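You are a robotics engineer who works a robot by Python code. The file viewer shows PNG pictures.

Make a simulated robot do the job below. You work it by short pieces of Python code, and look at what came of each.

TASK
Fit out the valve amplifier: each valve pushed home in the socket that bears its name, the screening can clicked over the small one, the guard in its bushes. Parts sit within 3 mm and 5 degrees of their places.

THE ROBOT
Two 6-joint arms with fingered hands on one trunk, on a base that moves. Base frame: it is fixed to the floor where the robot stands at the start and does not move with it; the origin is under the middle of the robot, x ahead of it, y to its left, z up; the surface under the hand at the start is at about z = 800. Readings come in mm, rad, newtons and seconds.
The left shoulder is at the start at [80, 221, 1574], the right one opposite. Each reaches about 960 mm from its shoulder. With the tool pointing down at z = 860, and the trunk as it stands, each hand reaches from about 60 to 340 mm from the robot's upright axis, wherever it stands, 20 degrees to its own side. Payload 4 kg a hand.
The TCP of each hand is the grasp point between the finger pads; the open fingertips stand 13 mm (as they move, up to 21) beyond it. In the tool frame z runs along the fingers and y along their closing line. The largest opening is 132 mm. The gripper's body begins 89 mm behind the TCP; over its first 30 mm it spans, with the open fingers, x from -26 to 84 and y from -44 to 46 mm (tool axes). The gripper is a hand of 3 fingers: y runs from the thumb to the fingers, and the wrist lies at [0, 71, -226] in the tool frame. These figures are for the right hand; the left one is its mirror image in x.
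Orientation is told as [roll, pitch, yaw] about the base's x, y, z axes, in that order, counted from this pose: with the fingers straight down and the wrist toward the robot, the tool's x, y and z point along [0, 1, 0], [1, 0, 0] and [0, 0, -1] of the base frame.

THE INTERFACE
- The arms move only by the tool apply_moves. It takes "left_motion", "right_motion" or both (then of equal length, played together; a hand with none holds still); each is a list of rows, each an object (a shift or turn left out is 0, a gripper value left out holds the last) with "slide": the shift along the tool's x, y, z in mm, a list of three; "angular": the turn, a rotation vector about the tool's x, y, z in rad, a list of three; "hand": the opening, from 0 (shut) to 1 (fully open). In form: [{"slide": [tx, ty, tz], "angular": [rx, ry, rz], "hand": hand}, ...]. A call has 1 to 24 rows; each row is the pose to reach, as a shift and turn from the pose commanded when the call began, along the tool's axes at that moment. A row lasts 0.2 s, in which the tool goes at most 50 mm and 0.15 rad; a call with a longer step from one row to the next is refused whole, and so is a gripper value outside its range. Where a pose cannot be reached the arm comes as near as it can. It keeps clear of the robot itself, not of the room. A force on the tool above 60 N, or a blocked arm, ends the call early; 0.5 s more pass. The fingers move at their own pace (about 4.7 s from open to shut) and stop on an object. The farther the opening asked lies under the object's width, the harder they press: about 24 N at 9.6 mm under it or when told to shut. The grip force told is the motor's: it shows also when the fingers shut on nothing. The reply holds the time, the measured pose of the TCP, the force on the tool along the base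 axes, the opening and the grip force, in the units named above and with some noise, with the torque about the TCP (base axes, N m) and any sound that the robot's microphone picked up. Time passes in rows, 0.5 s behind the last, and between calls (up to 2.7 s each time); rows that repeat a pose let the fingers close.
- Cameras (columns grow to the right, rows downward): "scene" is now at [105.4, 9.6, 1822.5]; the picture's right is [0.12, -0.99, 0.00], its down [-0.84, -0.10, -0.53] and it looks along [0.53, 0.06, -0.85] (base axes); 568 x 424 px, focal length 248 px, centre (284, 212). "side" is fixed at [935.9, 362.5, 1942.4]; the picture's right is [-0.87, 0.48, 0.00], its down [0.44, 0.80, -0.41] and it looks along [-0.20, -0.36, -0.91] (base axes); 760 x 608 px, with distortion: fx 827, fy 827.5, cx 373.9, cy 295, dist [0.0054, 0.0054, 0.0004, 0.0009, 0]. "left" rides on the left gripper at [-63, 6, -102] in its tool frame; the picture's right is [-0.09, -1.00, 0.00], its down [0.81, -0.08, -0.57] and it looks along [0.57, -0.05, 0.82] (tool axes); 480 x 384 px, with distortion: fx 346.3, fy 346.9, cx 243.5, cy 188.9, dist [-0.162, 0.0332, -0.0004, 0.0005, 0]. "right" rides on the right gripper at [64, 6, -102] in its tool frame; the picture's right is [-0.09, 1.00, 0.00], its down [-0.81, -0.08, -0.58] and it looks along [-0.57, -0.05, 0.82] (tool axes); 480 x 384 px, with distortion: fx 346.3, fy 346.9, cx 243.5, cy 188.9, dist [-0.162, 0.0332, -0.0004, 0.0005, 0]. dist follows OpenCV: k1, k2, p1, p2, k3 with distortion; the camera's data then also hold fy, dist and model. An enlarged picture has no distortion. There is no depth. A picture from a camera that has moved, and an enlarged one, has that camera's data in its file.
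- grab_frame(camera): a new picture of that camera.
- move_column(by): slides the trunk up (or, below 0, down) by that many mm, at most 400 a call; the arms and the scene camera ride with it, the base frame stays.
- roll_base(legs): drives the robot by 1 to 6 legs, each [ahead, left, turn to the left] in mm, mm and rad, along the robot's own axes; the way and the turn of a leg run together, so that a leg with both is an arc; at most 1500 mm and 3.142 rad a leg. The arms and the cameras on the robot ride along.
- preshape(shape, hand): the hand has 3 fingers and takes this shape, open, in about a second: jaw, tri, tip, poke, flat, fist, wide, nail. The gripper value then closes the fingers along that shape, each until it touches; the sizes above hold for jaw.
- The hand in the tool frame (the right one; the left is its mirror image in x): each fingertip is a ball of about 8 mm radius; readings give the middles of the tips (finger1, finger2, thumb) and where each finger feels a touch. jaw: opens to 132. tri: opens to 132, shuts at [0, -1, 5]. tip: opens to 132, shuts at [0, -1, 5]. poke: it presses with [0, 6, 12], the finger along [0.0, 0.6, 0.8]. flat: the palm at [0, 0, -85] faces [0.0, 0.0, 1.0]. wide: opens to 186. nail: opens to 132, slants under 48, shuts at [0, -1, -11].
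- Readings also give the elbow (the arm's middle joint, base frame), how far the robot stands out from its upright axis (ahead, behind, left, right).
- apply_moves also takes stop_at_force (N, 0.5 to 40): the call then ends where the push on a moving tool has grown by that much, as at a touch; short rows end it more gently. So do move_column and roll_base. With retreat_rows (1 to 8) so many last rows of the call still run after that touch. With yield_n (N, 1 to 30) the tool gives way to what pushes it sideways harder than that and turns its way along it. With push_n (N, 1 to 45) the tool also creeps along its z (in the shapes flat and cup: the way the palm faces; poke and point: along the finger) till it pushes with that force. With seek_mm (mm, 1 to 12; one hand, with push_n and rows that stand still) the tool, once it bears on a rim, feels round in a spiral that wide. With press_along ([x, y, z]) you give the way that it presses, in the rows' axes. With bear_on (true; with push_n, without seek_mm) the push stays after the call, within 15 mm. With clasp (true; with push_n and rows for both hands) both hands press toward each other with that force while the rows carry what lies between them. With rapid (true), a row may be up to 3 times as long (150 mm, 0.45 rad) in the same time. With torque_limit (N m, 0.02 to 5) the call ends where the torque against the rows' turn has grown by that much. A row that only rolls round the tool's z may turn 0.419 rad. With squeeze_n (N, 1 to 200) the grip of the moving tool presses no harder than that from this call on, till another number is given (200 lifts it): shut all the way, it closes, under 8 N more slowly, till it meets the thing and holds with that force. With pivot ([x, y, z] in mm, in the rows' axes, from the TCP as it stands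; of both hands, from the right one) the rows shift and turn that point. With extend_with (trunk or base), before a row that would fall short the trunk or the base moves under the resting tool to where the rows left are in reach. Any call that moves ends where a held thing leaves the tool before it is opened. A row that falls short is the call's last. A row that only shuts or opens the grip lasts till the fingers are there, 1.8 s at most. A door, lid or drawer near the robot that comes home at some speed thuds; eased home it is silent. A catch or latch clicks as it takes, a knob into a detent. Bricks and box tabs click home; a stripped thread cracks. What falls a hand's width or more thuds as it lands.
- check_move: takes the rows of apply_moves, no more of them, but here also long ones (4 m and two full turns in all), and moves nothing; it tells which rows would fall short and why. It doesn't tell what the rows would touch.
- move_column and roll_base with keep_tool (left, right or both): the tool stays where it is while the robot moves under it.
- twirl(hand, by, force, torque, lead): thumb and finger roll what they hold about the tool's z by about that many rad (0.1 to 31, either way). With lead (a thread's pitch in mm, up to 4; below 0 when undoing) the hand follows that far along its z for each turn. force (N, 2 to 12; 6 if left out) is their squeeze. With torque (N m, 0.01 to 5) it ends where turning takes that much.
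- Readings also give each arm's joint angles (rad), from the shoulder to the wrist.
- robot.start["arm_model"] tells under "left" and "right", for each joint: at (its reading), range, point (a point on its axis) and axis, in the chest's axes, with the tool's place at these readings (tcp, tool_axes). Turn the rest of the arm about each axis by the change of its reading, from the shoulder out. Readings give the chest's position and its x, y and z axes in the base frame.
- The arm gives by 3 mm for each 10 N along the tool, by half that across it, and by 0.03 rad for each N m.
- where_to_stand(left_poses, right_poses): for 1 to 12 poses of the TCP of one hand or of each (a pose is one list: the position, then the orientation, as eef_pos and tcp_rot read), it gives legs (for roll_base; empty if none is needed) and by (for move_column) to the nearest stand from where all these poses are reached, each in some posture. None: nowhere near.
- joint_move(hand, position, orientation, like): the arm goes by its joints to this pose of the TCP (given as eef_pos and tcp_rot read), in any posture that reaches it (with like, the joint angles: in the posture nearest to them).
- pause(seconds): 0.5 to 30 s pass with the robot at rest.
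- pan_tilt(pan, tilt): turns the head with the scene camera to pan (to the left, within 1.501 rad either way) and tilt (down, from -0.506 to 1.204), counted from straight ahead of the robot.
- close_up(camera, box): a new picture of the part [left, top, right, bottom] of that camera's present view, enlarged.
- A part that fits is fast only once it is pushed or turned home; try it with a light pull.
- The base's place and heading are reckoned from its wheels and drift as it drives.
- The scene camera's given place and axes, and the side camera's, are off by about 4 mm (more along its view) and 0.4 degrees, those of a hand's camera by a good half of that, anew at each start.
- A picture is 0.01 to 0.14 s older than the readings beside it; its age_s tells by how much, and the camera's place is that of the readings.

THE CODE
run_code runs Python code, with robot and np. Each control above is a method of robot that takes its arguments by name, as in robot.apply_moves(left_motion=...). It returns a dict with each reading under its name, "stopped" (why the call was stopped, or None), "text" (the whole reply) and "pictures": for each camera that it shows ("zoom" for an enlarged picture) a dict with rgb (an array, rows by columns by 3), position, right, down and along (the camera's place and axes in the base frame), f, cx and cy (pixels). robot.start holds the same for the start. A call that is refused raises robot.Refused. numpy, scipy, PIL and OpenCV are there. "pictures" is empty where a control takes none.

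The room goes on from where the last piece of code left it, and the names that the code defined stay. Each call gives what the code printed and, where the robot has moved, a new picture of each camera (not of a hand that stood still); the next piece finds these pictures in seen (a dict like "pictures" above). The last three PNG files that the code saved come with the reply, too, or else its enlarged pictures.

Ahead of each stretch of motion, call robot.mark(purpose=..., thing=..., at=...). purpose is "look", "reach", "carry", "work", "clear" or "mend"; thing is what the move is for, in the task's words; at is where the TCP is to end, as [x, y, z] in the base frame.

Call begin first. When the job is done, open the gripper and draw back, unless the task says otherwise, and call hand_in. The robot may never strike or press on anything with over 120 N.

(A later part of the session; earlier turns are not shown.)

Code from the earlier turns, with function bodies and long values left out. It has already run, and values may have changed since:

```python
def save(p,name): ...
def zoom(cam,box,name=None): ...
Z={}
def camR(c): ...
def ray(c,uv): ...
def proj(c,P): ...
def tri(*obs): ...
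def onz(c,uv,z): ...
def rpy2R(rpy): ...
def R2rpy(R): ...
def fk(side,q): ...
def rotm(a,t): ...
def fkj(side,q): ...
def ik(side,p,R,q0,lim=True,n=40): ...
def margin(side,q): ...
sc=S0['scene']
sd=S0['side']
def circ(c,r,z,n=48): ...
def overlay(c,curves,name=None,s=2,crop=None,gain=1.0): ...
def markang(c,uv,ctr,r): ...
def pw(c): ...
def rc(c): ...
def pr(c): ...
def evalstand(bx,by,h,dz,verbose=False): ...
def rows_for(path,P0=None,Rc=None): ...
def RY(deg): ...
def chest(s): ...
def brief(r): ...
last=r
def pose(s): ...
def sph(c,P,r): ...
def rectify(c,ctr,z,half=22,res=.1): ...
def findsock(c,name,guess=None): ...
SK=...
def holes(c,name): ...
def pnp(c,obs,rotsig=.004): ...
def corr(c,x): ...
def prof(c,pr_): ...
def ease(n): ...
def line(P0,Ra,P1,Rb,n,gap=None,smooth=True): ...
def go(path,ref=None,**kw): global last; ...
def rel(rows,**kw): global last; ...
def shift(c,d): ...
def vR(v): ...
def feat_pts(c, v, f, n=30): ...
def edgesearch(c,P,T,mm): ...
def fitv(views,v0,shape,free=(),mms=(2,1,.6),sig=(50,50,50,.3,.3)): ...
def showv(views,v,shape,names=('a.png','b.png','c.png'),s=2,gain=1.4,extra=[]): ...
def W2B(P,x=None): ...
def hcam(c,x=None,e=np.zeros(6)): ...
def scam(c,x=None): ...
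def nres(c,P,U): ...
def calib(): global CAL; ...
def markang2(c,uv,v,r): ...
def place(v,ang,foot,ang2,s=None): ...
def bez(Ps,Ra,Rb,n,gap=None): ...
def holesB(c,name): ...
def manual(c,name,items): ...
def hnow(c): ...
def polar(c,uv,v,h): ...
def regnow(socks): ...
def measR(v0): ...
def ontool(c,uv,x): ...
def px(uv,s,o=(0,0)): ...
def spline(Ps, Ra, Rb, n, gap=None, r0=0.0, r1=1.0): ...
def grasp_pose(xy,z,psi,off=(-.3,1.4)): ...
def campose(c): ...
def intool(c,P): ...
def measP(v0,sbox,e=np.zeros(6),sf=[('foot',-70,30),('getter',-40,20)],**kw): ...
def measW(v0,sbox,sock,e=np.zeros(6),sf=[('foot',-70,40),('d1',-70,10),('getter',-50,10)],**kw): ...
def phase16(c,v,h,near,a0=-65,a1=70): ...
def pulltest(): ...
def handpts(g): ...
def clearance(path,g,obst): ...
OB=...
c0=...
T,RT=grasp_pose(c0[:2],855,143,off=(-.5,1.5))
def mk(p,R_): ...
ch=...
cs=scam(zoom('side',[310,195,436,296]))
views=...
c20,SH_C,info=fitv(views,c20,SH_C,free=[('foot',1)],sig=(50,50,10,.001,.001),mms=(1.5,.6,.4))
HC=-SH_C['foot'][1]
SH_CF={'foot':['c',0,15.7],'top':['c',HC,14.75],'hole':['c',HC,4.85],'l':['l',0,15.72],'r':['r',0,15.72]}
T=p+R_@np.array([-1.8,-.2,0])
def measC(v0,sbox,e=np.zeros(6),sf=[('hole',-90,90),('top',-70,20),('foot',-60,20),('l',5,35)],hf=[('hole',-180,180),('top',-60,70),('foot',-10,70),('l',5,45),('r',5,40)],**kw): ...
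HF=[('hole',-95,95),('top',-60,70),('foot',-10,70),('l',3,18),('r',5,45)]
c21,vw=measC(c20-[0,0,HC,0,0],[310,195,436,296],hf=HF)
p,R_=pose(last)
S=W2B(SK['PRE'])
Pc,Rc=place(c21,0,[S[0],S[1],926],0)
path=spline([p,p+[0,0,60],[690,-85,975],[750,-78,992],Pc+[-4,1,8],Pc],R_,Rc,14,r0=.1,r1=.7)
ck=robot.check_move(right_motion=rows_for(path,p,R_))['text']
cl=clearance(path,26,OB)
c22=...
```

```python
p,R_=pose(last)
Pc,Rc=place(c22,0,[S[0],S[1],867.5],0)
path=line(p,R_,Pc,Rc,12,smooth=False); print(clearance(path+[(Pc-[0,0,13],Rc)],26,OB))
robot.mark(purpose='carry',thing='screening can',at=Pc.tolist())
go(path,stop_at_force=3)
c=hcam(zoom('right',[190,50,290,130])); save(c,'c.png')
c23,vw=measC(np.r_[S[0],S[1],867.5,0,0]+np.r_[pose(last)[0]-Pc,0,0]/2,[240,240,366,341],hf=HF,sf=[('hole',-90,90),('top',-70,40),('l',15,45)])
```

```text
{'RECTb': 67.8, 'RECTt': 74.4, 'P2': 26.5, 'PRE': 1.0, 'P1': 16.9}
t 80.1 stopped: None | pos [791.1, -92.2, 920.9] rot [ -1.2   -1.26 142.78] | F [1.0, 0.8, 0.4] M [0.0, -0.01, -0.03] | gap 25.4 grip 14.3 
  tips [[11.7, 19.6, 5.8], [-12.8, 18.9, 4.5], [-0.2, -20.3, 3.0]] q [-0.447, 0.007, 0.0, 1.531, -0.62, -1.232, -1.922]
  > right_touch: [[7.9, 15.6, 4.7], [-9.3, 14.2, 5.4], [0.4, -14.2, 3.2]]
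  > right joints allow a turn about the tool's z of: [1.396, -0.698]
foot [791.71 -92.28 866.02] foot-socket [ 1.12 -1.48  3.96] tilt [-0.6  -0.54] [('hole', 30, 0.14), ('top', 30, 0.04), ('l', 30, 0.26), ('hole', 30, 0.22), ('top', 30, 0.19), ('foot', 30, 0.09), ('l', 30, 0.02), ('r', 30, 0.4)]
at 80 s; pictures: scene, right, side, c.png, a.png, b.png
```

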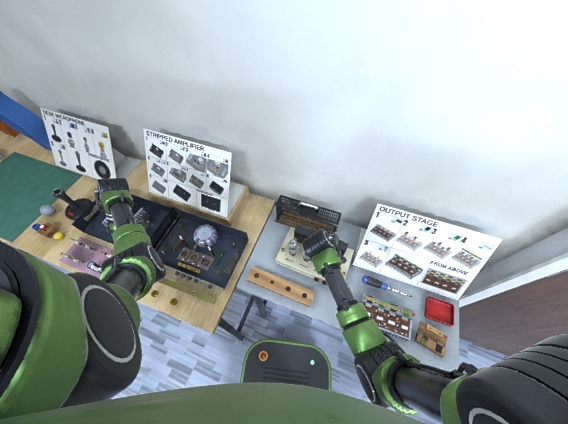

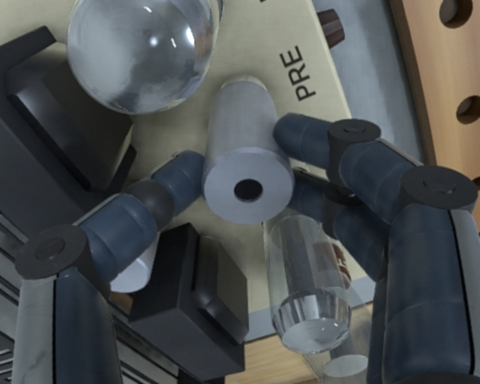

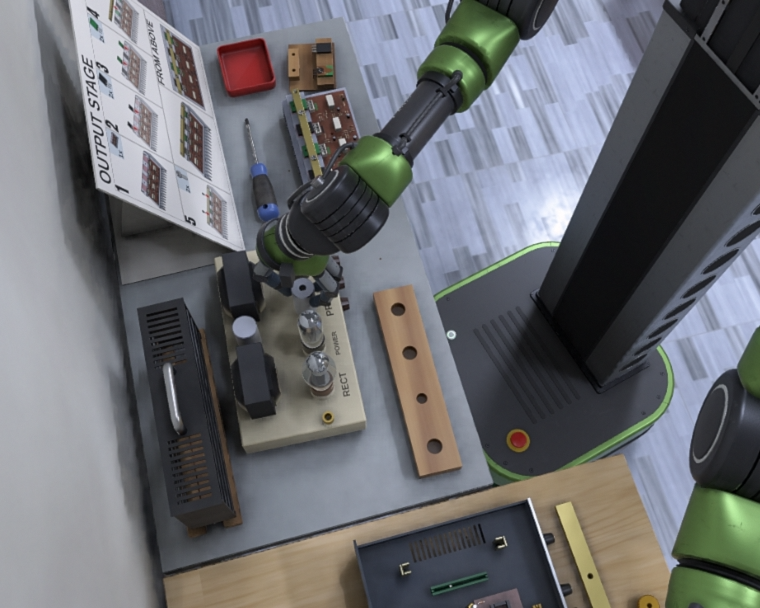

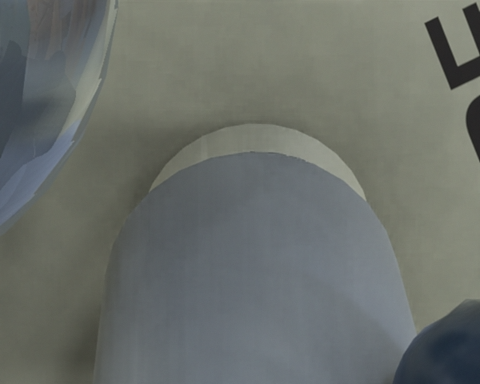

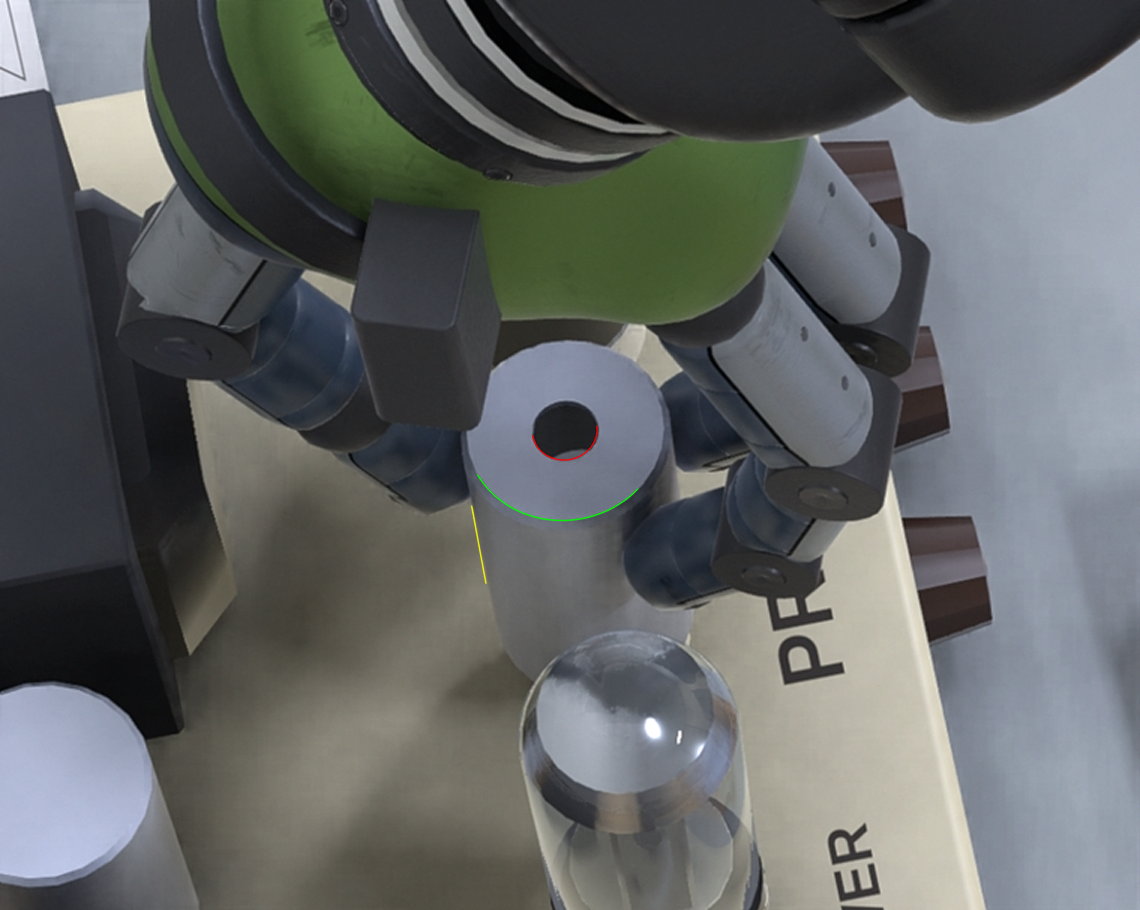

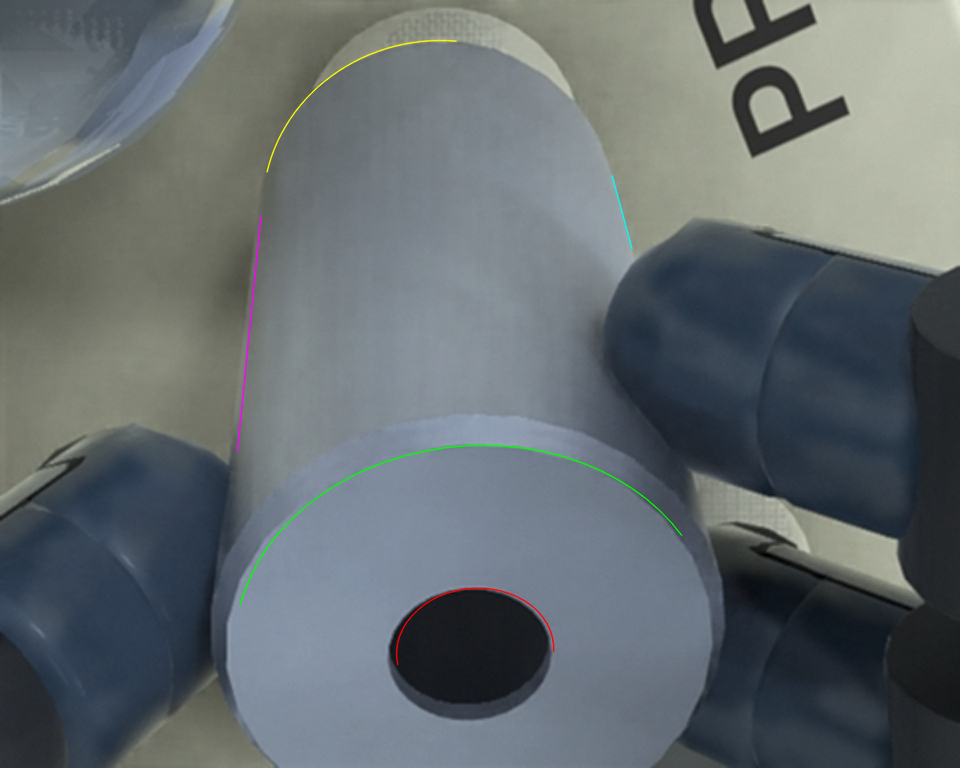

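```python
SS={'t':['c',0,13.5],'b':['c',-8,13.5]}
sv,SS,info=fitv([(hcam(Z['h10']),[('t',-50,90),('b',-50,60)]),],np.r_[S,0,0],SS,free=[('t',2),('b',1)],sig=(50,50,.001,.0001,.0001),mms=(1.2,.8,.4)); print(sv[:3]-S,SS,info)
SS['b'][2]=SS['t'][2]
sv,SS,info=fitv([(hcam(Z['h10']),[('t',-50,90),('b',-50,60)]),],sv,SS,free=[('b',1)],sig=(50,50,.001,.0001,.0001),mms=(.8,.4)); print(sv[:3]-S,SS,info)
sv,_,info=fitv([(c,[('b',-55,55)])],np.r_[S,0,0],SS,sig=(50,50,.001,.0001,.0001),mms=(1.2,.8,.4)); print(sv[:3]-S,info)
e=np.r_[S-sv[:3],0,0,0]
c23,vw=measC(c23,[240,240,366,341],e,hf=[('hole',-95,95),('top',-60,70),('foot',-70,70),('l',3,18),('r',5,45)],sf=[('hole',-90,90),('top',-70,40),('l',15,45)])
```

```text
[-0.41 -0.91 -0.  ] {'t': ['c', 0, np.float64(13.288426724054874)], 'b': ['c', np.float64(-8.232991369566836), 13.5]} [('t', 30, 0.02), ('b', 30, 0.04)]
[-0.4  -0.92 -0.  ] {'t': ['c', 0, np.float64(13.288426724054874)], 'b': ['c', np.float64(-8.98546078229358), np.float64(13.288426724054874)]} [('t', 30, 0.02), ('b', 30, 0.02)]
[ 0.04 -1.85 -0.  ] [('b', 30, 0.01)]
foot [791.51 -90.7  867.34] foot-socket [0.92 0.1  5.28] tilt [ 0.12 -0.32] [('hole', 30, 0.05), ('top', 30, 0.04), ('l', 30, 0.15), ('hole', 30, 0.31), ('top', 30, 0.23), ('foot', 30, 0.06), ('l', 30, 0.07), ('r', 30, 0.07)]
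at 80 s; pictures: a.png, b.png
```

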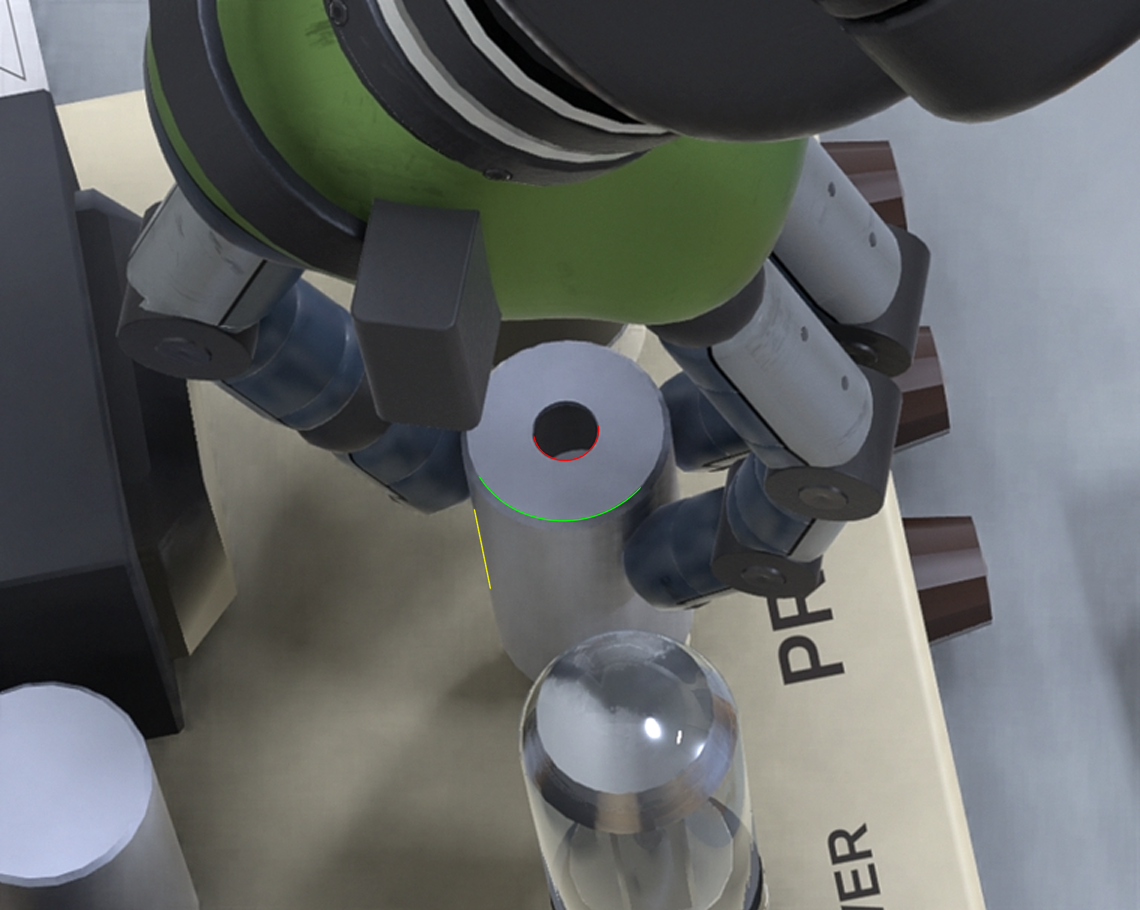

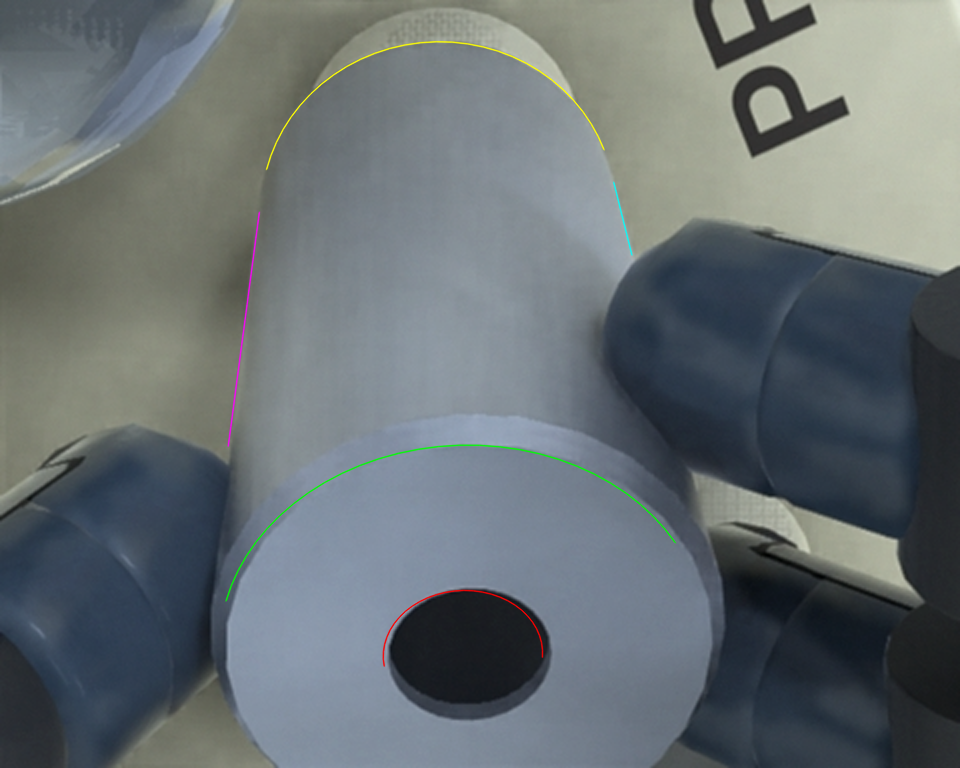

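```python
p,R_=pose(last); d=np.array([-.8,.2,0]); z0=p[2]
robot.mark(purpose='work',thing='screening can',at=(p+d+[0,0,-14]).tolist())
r=go([(p+d+[0,0,-z],R_) for z in np.arange(1.5,18.1,1.5)],stop_at_force=6)
if 'heard' in r['text']: pulltest()
print('sunk',z0-pose(last)[0][2])
c24,vw=measC(np.r_[S[0],S[1],c23[2]-(z0-pose(last)[0][2]),0,0],[240,240,366,341],e*.7,hf=[('hole',-95,95),('top',-60,70),('foot',-70,70),('l',3,18),('r',5,45)],sf=[('hole',-90,90),('top',-70,40),('l',15,45)])
save(zoom('right',[190,50,290,130]),'c.png')
```

```text
t 83.3 stopped: stopped in row 12 (right hand): the force on the tool changed by as much as was asked; the commanded pose now lies on the row's line, as far along as the tool got | pos [790.4, -91.8, 906.4] rot [ -1.2   -1.26 142.84] | F [-1.5, -0.1, 2.6] M [-0.02, 0.01, 0.0] | gap 26.0 grip 14.8 
  tips [[11.7, 19.6, 5.8], [-12.8, 18.9, 4.5], [-0.2, -20.3, 3.0]] q [-0.449, 0.012, 0.0, 1.48, -0.63, -1.197, -1.894]
  > right_touch: [[7.7, 15.1, 4.7], [-8.8, 13.8, 5.3], [0.1, -12.8, 3.0]]
  > right joints allow a turn about the tool's z of: [1.571, -0.698]
  > heard: snap
  > stopped in row 12 (right hand): the force on the tool changed by as much as was asked; the commanded pose now lies on the row's line, as far along as the tool got
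t 84.2 stopped: None | pos [790.3, -92.8, 908.0] rot [ -1.2   -1.38 142.9 ] | F [0.3, 0.1, -2.9] M [0.04, 0.01, -0.02] | gap 25.7 grip 13.9 
  tips [[11.7, 19.6, 5.8], [-12.8, 18.9, 4.5], [-0.2, -20.3, 3.0]] q [-0.449, 0.01, 0.0, 1.485, -0.628, -1.199, -1.895]
  > right_touch: [[7.9, 14.6, 5.3], [-9.0, 14.0, 5.2], [1.3, -14.3, 2.7]]
  > right joints allow a turn about the tool's z of: [1.571, -0.698]
sunk 12.899999999999977
foot [789.45 -90.1  856.3 ] foot-socket [-1.13  0.7  -5.76] tilt [-0.43  1.39] [('hole', 30, 0.14), ('top', 30, 0.04), ('l', 22, 0.48), ('hole', 30, 0.31), ('top', 29, 0.19), ('foot', 28, 0.2), ('l', 30, 0.1), ('r', 30, 0.11)]
at 84 s; pictures: scene, right, side, a.png, b.png, c.png
```

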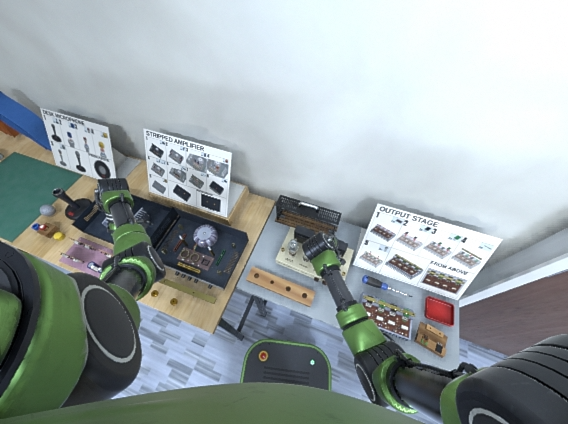

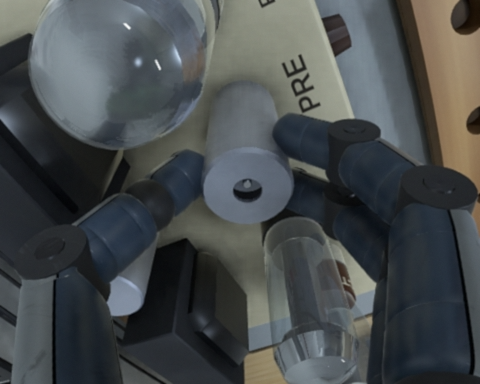

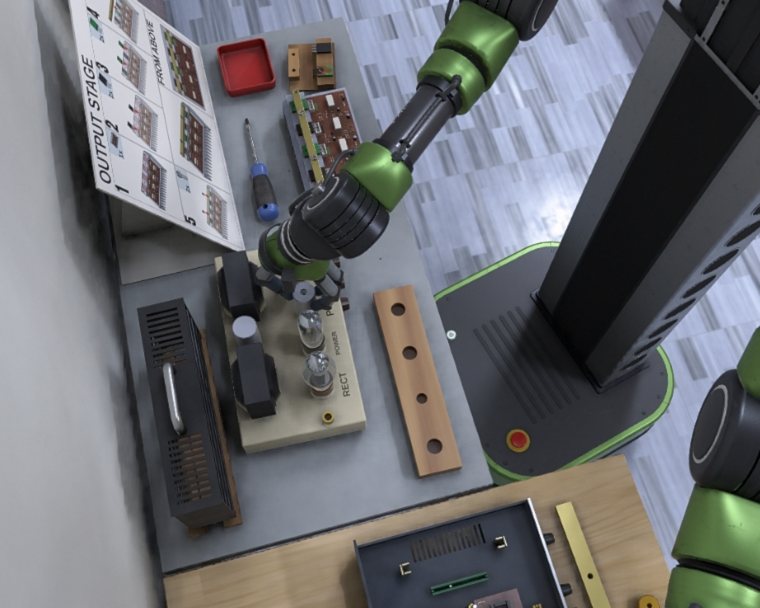

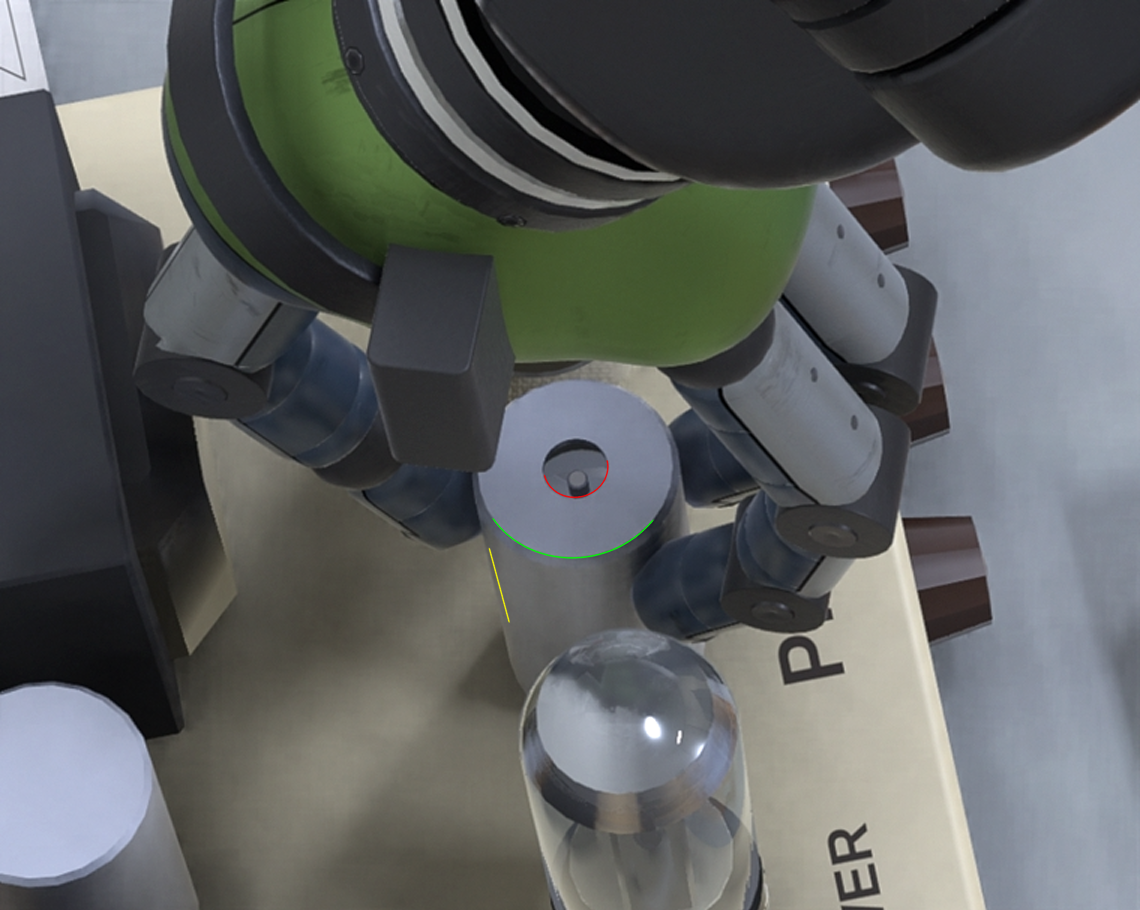

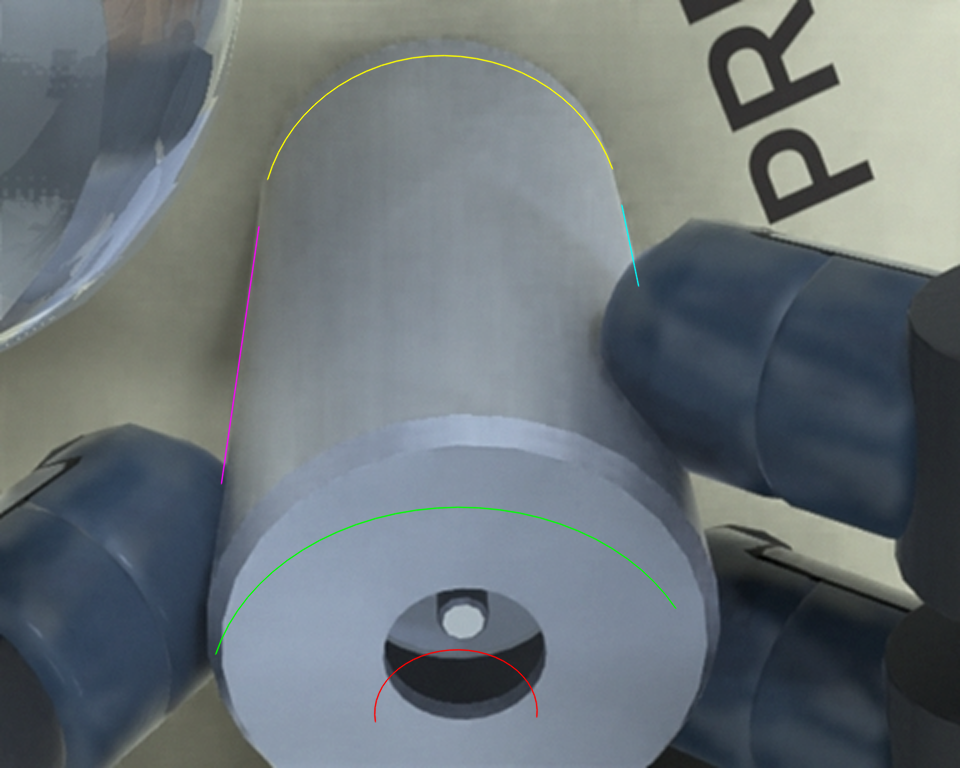

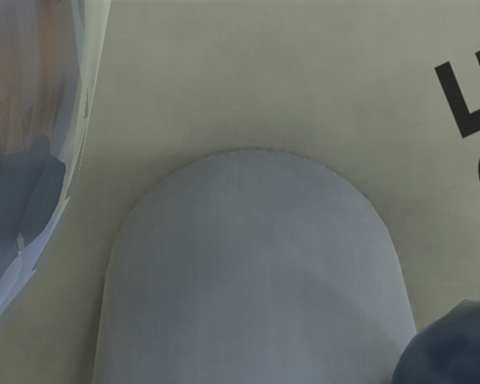

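```python
Z['sd_gA']=zoom('side',[110,285,236,386],'a.png'); Z['sd_gB']=zoom('side',[115,345,241,446],'b.png'); Z['sd_gC']=zoom('side',[150,450,276,551])
Z['sc_g2']=zoom('scene',[270,188,346,245],'c.png')
```

```text
at 84 s; pictures: a.png, b.png, c.png
```

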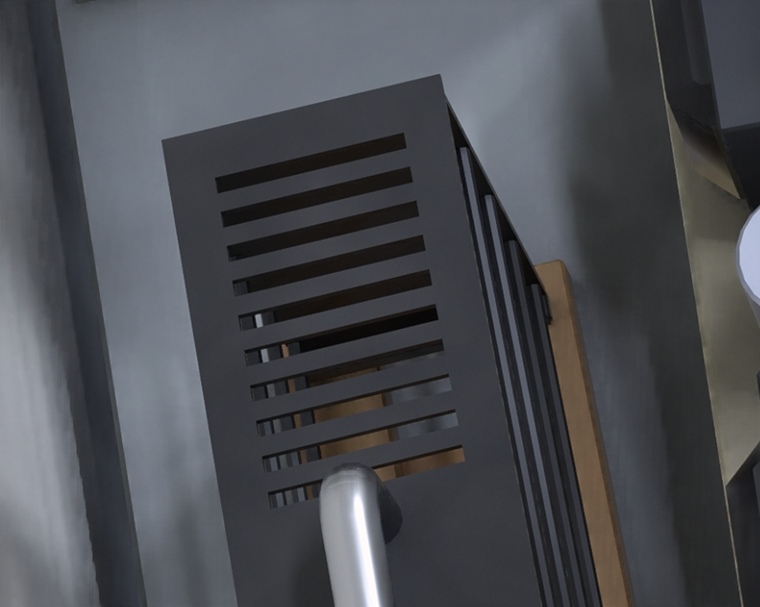

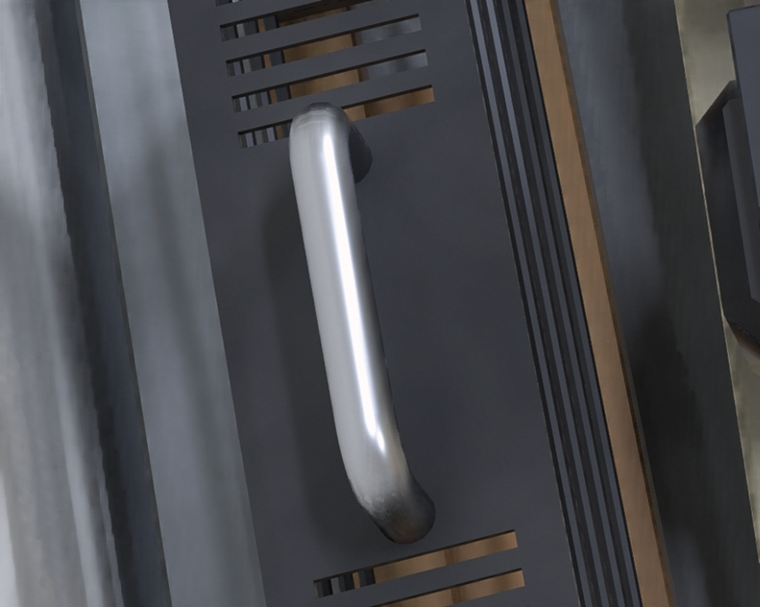

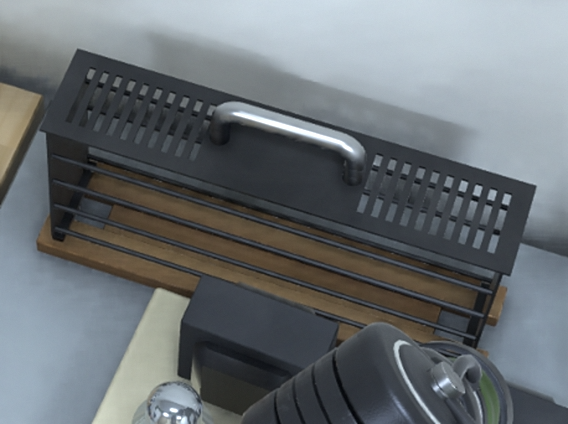

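```python
Z['sc_gL']=zoom('scene',[268,192,310,226]); Z['sc_gR']=zoom('scene',[305,200,349,236])
overlay(Z['sc_gL'],[],'a.png',gain=1.8);overlay(Z['sc_gR'],[],'b.png',gain=1.8);overlay(Z['sd_gC'],[],'c.png',s=2.5,crop=[100,270,580,550],gain=2);
```

```text
at 84 s; pictures: a.png, b.png, c.png
```

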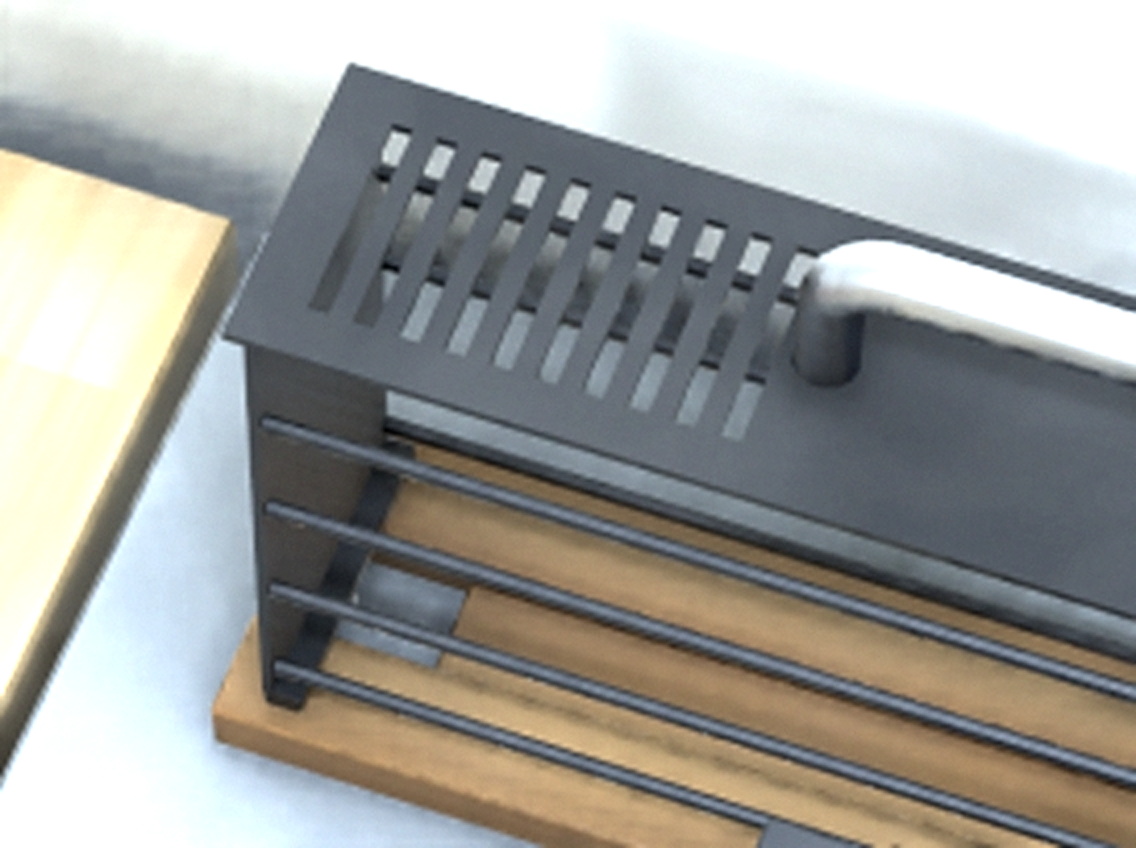

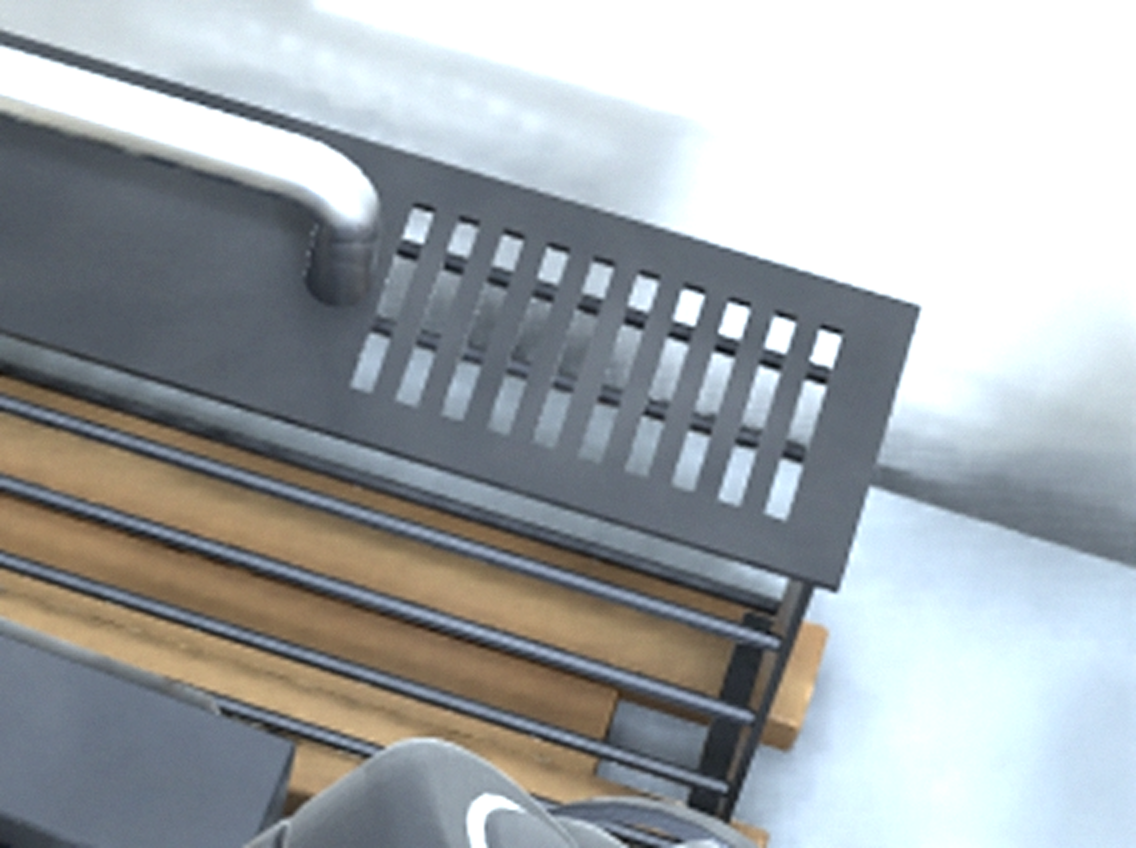

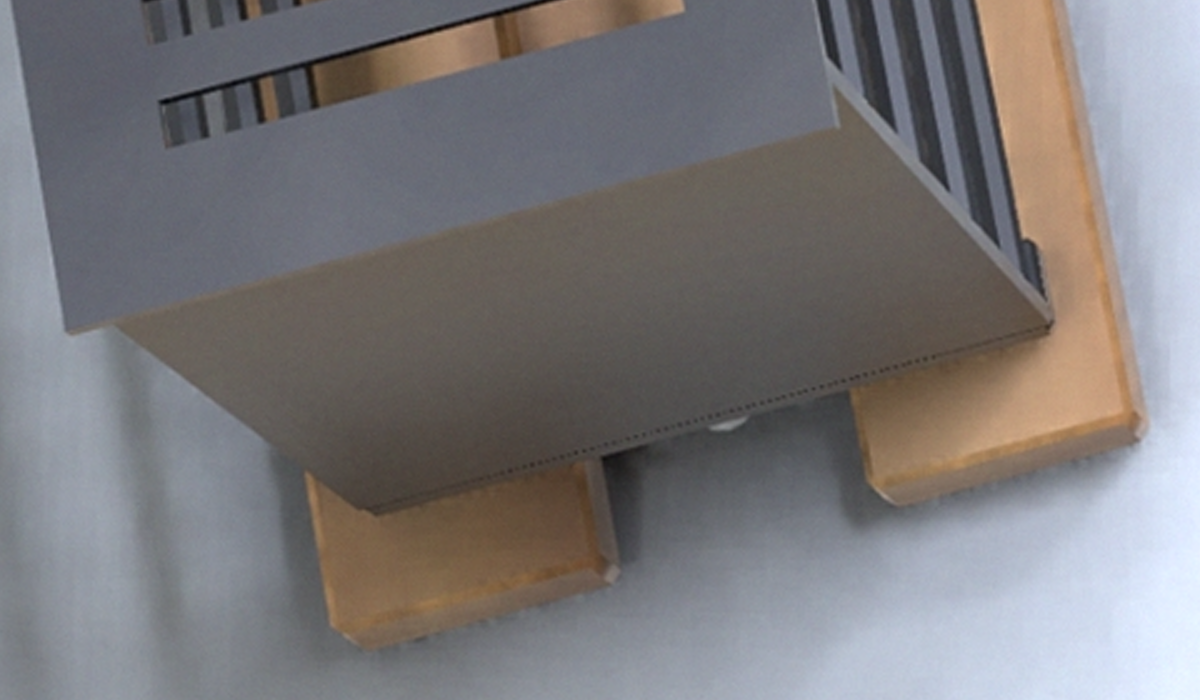

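```python
gA,gB,gC=scam(Z['sd_gA']),scam(Z['sd_gB']),scam(Z['sd_gC'])
# start scene camera mapped into the robot frame
def w2bcam(c):
    d=corr(c,np.r_[0,0,0,0,0,CAL[3]]); d['position']=W2B(c['position']); return d
g0=w2bcam(Z['sc_g'])
G={'BL':((g0,(64,60)),(gC,px((66,331),2.5,(100,270))),(Z['sc_gL'],px((350,63),2))),
   'FL':((g0,(28,126)),(gC,px((836,124),2.5,(100,270))),(Z['sc_gL'],px((222,334),2))),
   'BR':((g0,(497,172)),(gA,(162,140)),(Z['sc_gR'],px((920,307),2))),
   'FR':((g0,(474,243)),(gA,(440,73.5)),(Z['sc_gR'],px((838,588),2))),
   'fFL':((g0,(36,263)),(gC,px((1049,334),2.5,(100,270))),(Z['sc_gL'],px((266,706),2)))}
GP={}
for k,v in G.items():
    GP[k],e_=tri(*v[:2]); print(k,GP[k],e_,tri(*v[1:]), 'scene res px',proj(v[2][0],GP[k])-v[2][1])
print(np.linalg.norm(GP['BL']-GP['BR']),np.linalg.norm(GP['FL']-GP['FR']),np.linalg.norm(GP['BL']-GP['FL']),np.linalg.norm(GP['BR']-GP['FR']))
zt=np.mean([GP[k][2] for k in ('BL','FL','BR','FR')]); Q={k:onz(*G[k][1],zt) for k in ('BL','FL','BR','FR')}
gc=np.mean(list(Q.values()),0); d=Q['BL']+Q['FL']-Q['BR']-Q['FR']; gang=np.degrees(np.arctan2(d[1],d[0])); print(gc,gang,np.linalg.norm(d)/2,np.linalg.norm(Q['BL']-Q['FL']),np.linalg.norm(Q['BR']-Q['FR']))
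u=d/np.linalg.norm(d)
cv=[np.array([gc+u*t+[0,0,h] for t in (-35,35)]) for h in (20,25,30,35)]
overlay(gB,cv,'a.png',s=1.5); overlay(g0,cv,'b.png',s=4,crop=[170,70,360,190]);
BU={'L':W2B([841.47,64.37,858.7]),'R':W2B([764.63,-187.9,858.7])}; print(BU,np.linalg.norm(BU['L']-BU['R']))
overlay(Z['h15bush'],[circ(BU['R'],7.5,BU['R'][2]),circ(BU['R'],5,BU['R'][2])],'c.png',gain=1.5);
```

```text
BL [1066.74  102.66  933.93] [0.11 0.11] (array([1068.06,  100.15,  925.44]), array([0.48, 0.48])) scene res px [ -8.91 -11.18]
FL [1005.99  118.08  934.66] [0.24 0.24] (array([1006.96,  115.31,  926.27]), array([0.57, 0.57])) scene res px [-10.47 -11.17]
BR [ 998.26 -168.53  937.22] [0.39 0.39] (array([ 998.66, -172.58,  929.4 ]), array([0.46, 0.46])) scene res px [ -5.94 -12.4 ]
FR [ 938.09 -154.02  937.78] [0.25 0.25] (array([ 937.92, -157.25,  930.41]), array([0.27, 0.27])) scene res px [ -4.73 -12.12]
fFL [1006.03  113.45  809.88] [0.37 0.37] (array([1006.98,  110.75,  799.04]), array([0.78, 0.78])) scene res px [ -9.86 -12.05]
279.7229318605048 280.4619538000654 62.68398932236684 61.89854406070654
[1002.23  -25.74  935.9 ] 76.01123975150757 281.22172915686156 62.260249765525025 62.263705898373004
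{'L': array([837.92,  65.36, 864.76]), 'R': array([ 761.14, -187.22,  864.76])} 263.99077156136406
at 84 s; pictures: a.png, b.png, c.png
```

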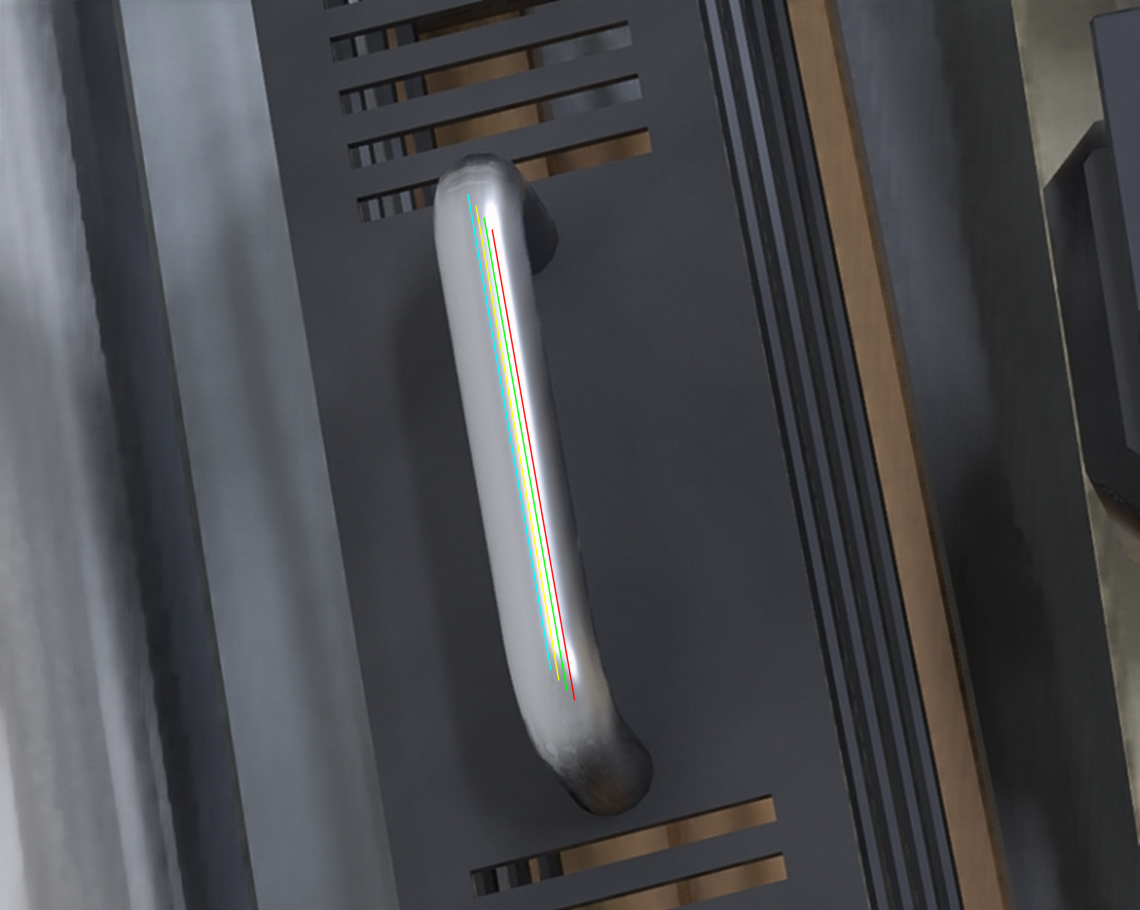

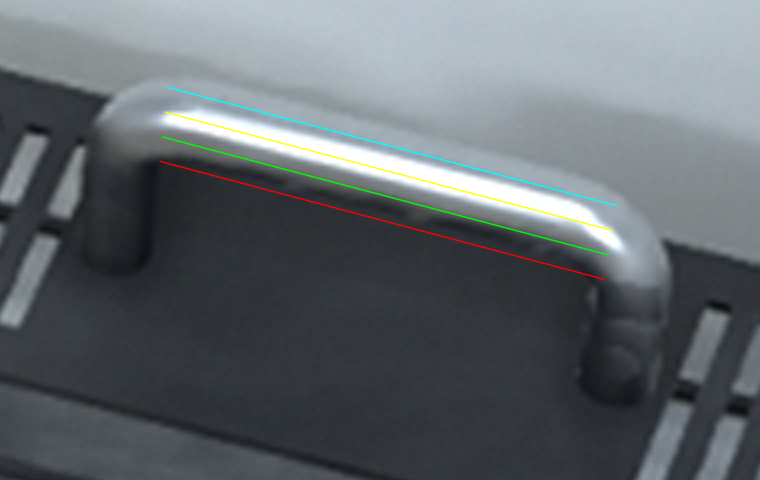

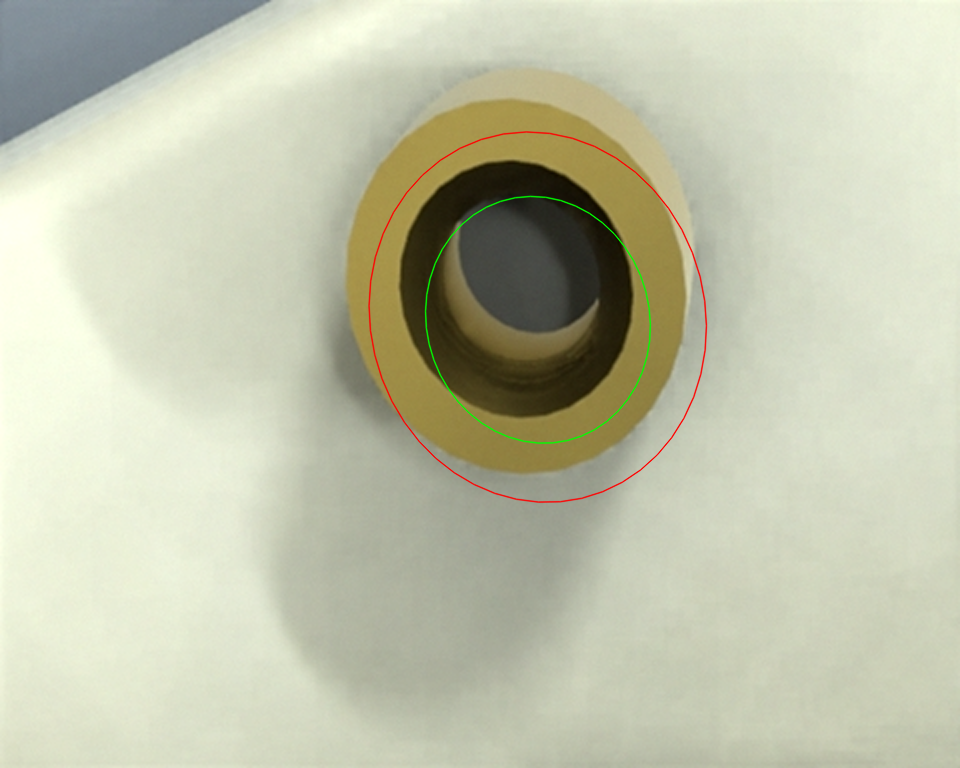

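```python
SB={'o':['c',0,7.5],'i':['c',0,5.15]}
bv,SB,info=fitv([(scam(Z['sd_s1']),[('i',-180,180)]),(Z['h15bush'],[('i',-180,180)])],np.r_[BU['R']+[0,-1,0],0,0],SB,free=[('i',2)],sig=(50,50,50,.0001,.0001),mms=(1.2,.8,.4)); print(bv,info); BU['R']=bv[:3]
bv,SB,info=fitv([(scam(Z['sd_s2']),[('i',-180,180)])],np.r_[BU['L'][:2],bv[2],0,0],SB,sig=(50,50,.001,.0001,.0001),mms=(1.2,.8,.4)); print(bv,info); BU['L']=bv[:3]
d=BU['L']-BU['R']; BC=(BU['L']+BU['R'])/2; bang=np.degrees(np.arctan2(d[1],d[0])); print(BC,bang,np.linalg.norm(d),(W2B(SK['RECT'])+W2B(SK['P2']))/2)
scn=robot.grab_frame(camera='scene')['pictures']['scene']
Z['sd_bd']=zoom('side',[70,150,270,310],'a.png'); Z['sc_bd']=zoom('scene',[335,195,435,275],'b.png')
print('board top corner',tri((scam(sd),(97,190)),(scn,(379,204))),'bottom',tri((scam(sd),(244,250)),(scn,(354,264))))
print('wood back corner',onz(w2bcam(sc),(281,153),800))
```

```text
[ 761.15 -188.64  863.58    0.     -0.  ] [('i', 30, 0.11), ('i', 30, 0.04)]
[837.99  65.35 863.58   0.    -0.  ] [('i', 30, 0.07)]
[799.57 -61.64 863.58] 73.16853540454954 265.35003943573605 [799.51 -61.42 866.57]
board top corner (array([ 973.47, -284.95, 1051.81]), array([0.8, 0.8])) bottom (array([ 823.58, -244.83,  812.32]), array([0.95, 0.95]))
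wood back corner [1143.52  148.93  800.  ]
at 84 s; pictures: a.png, b.png
```

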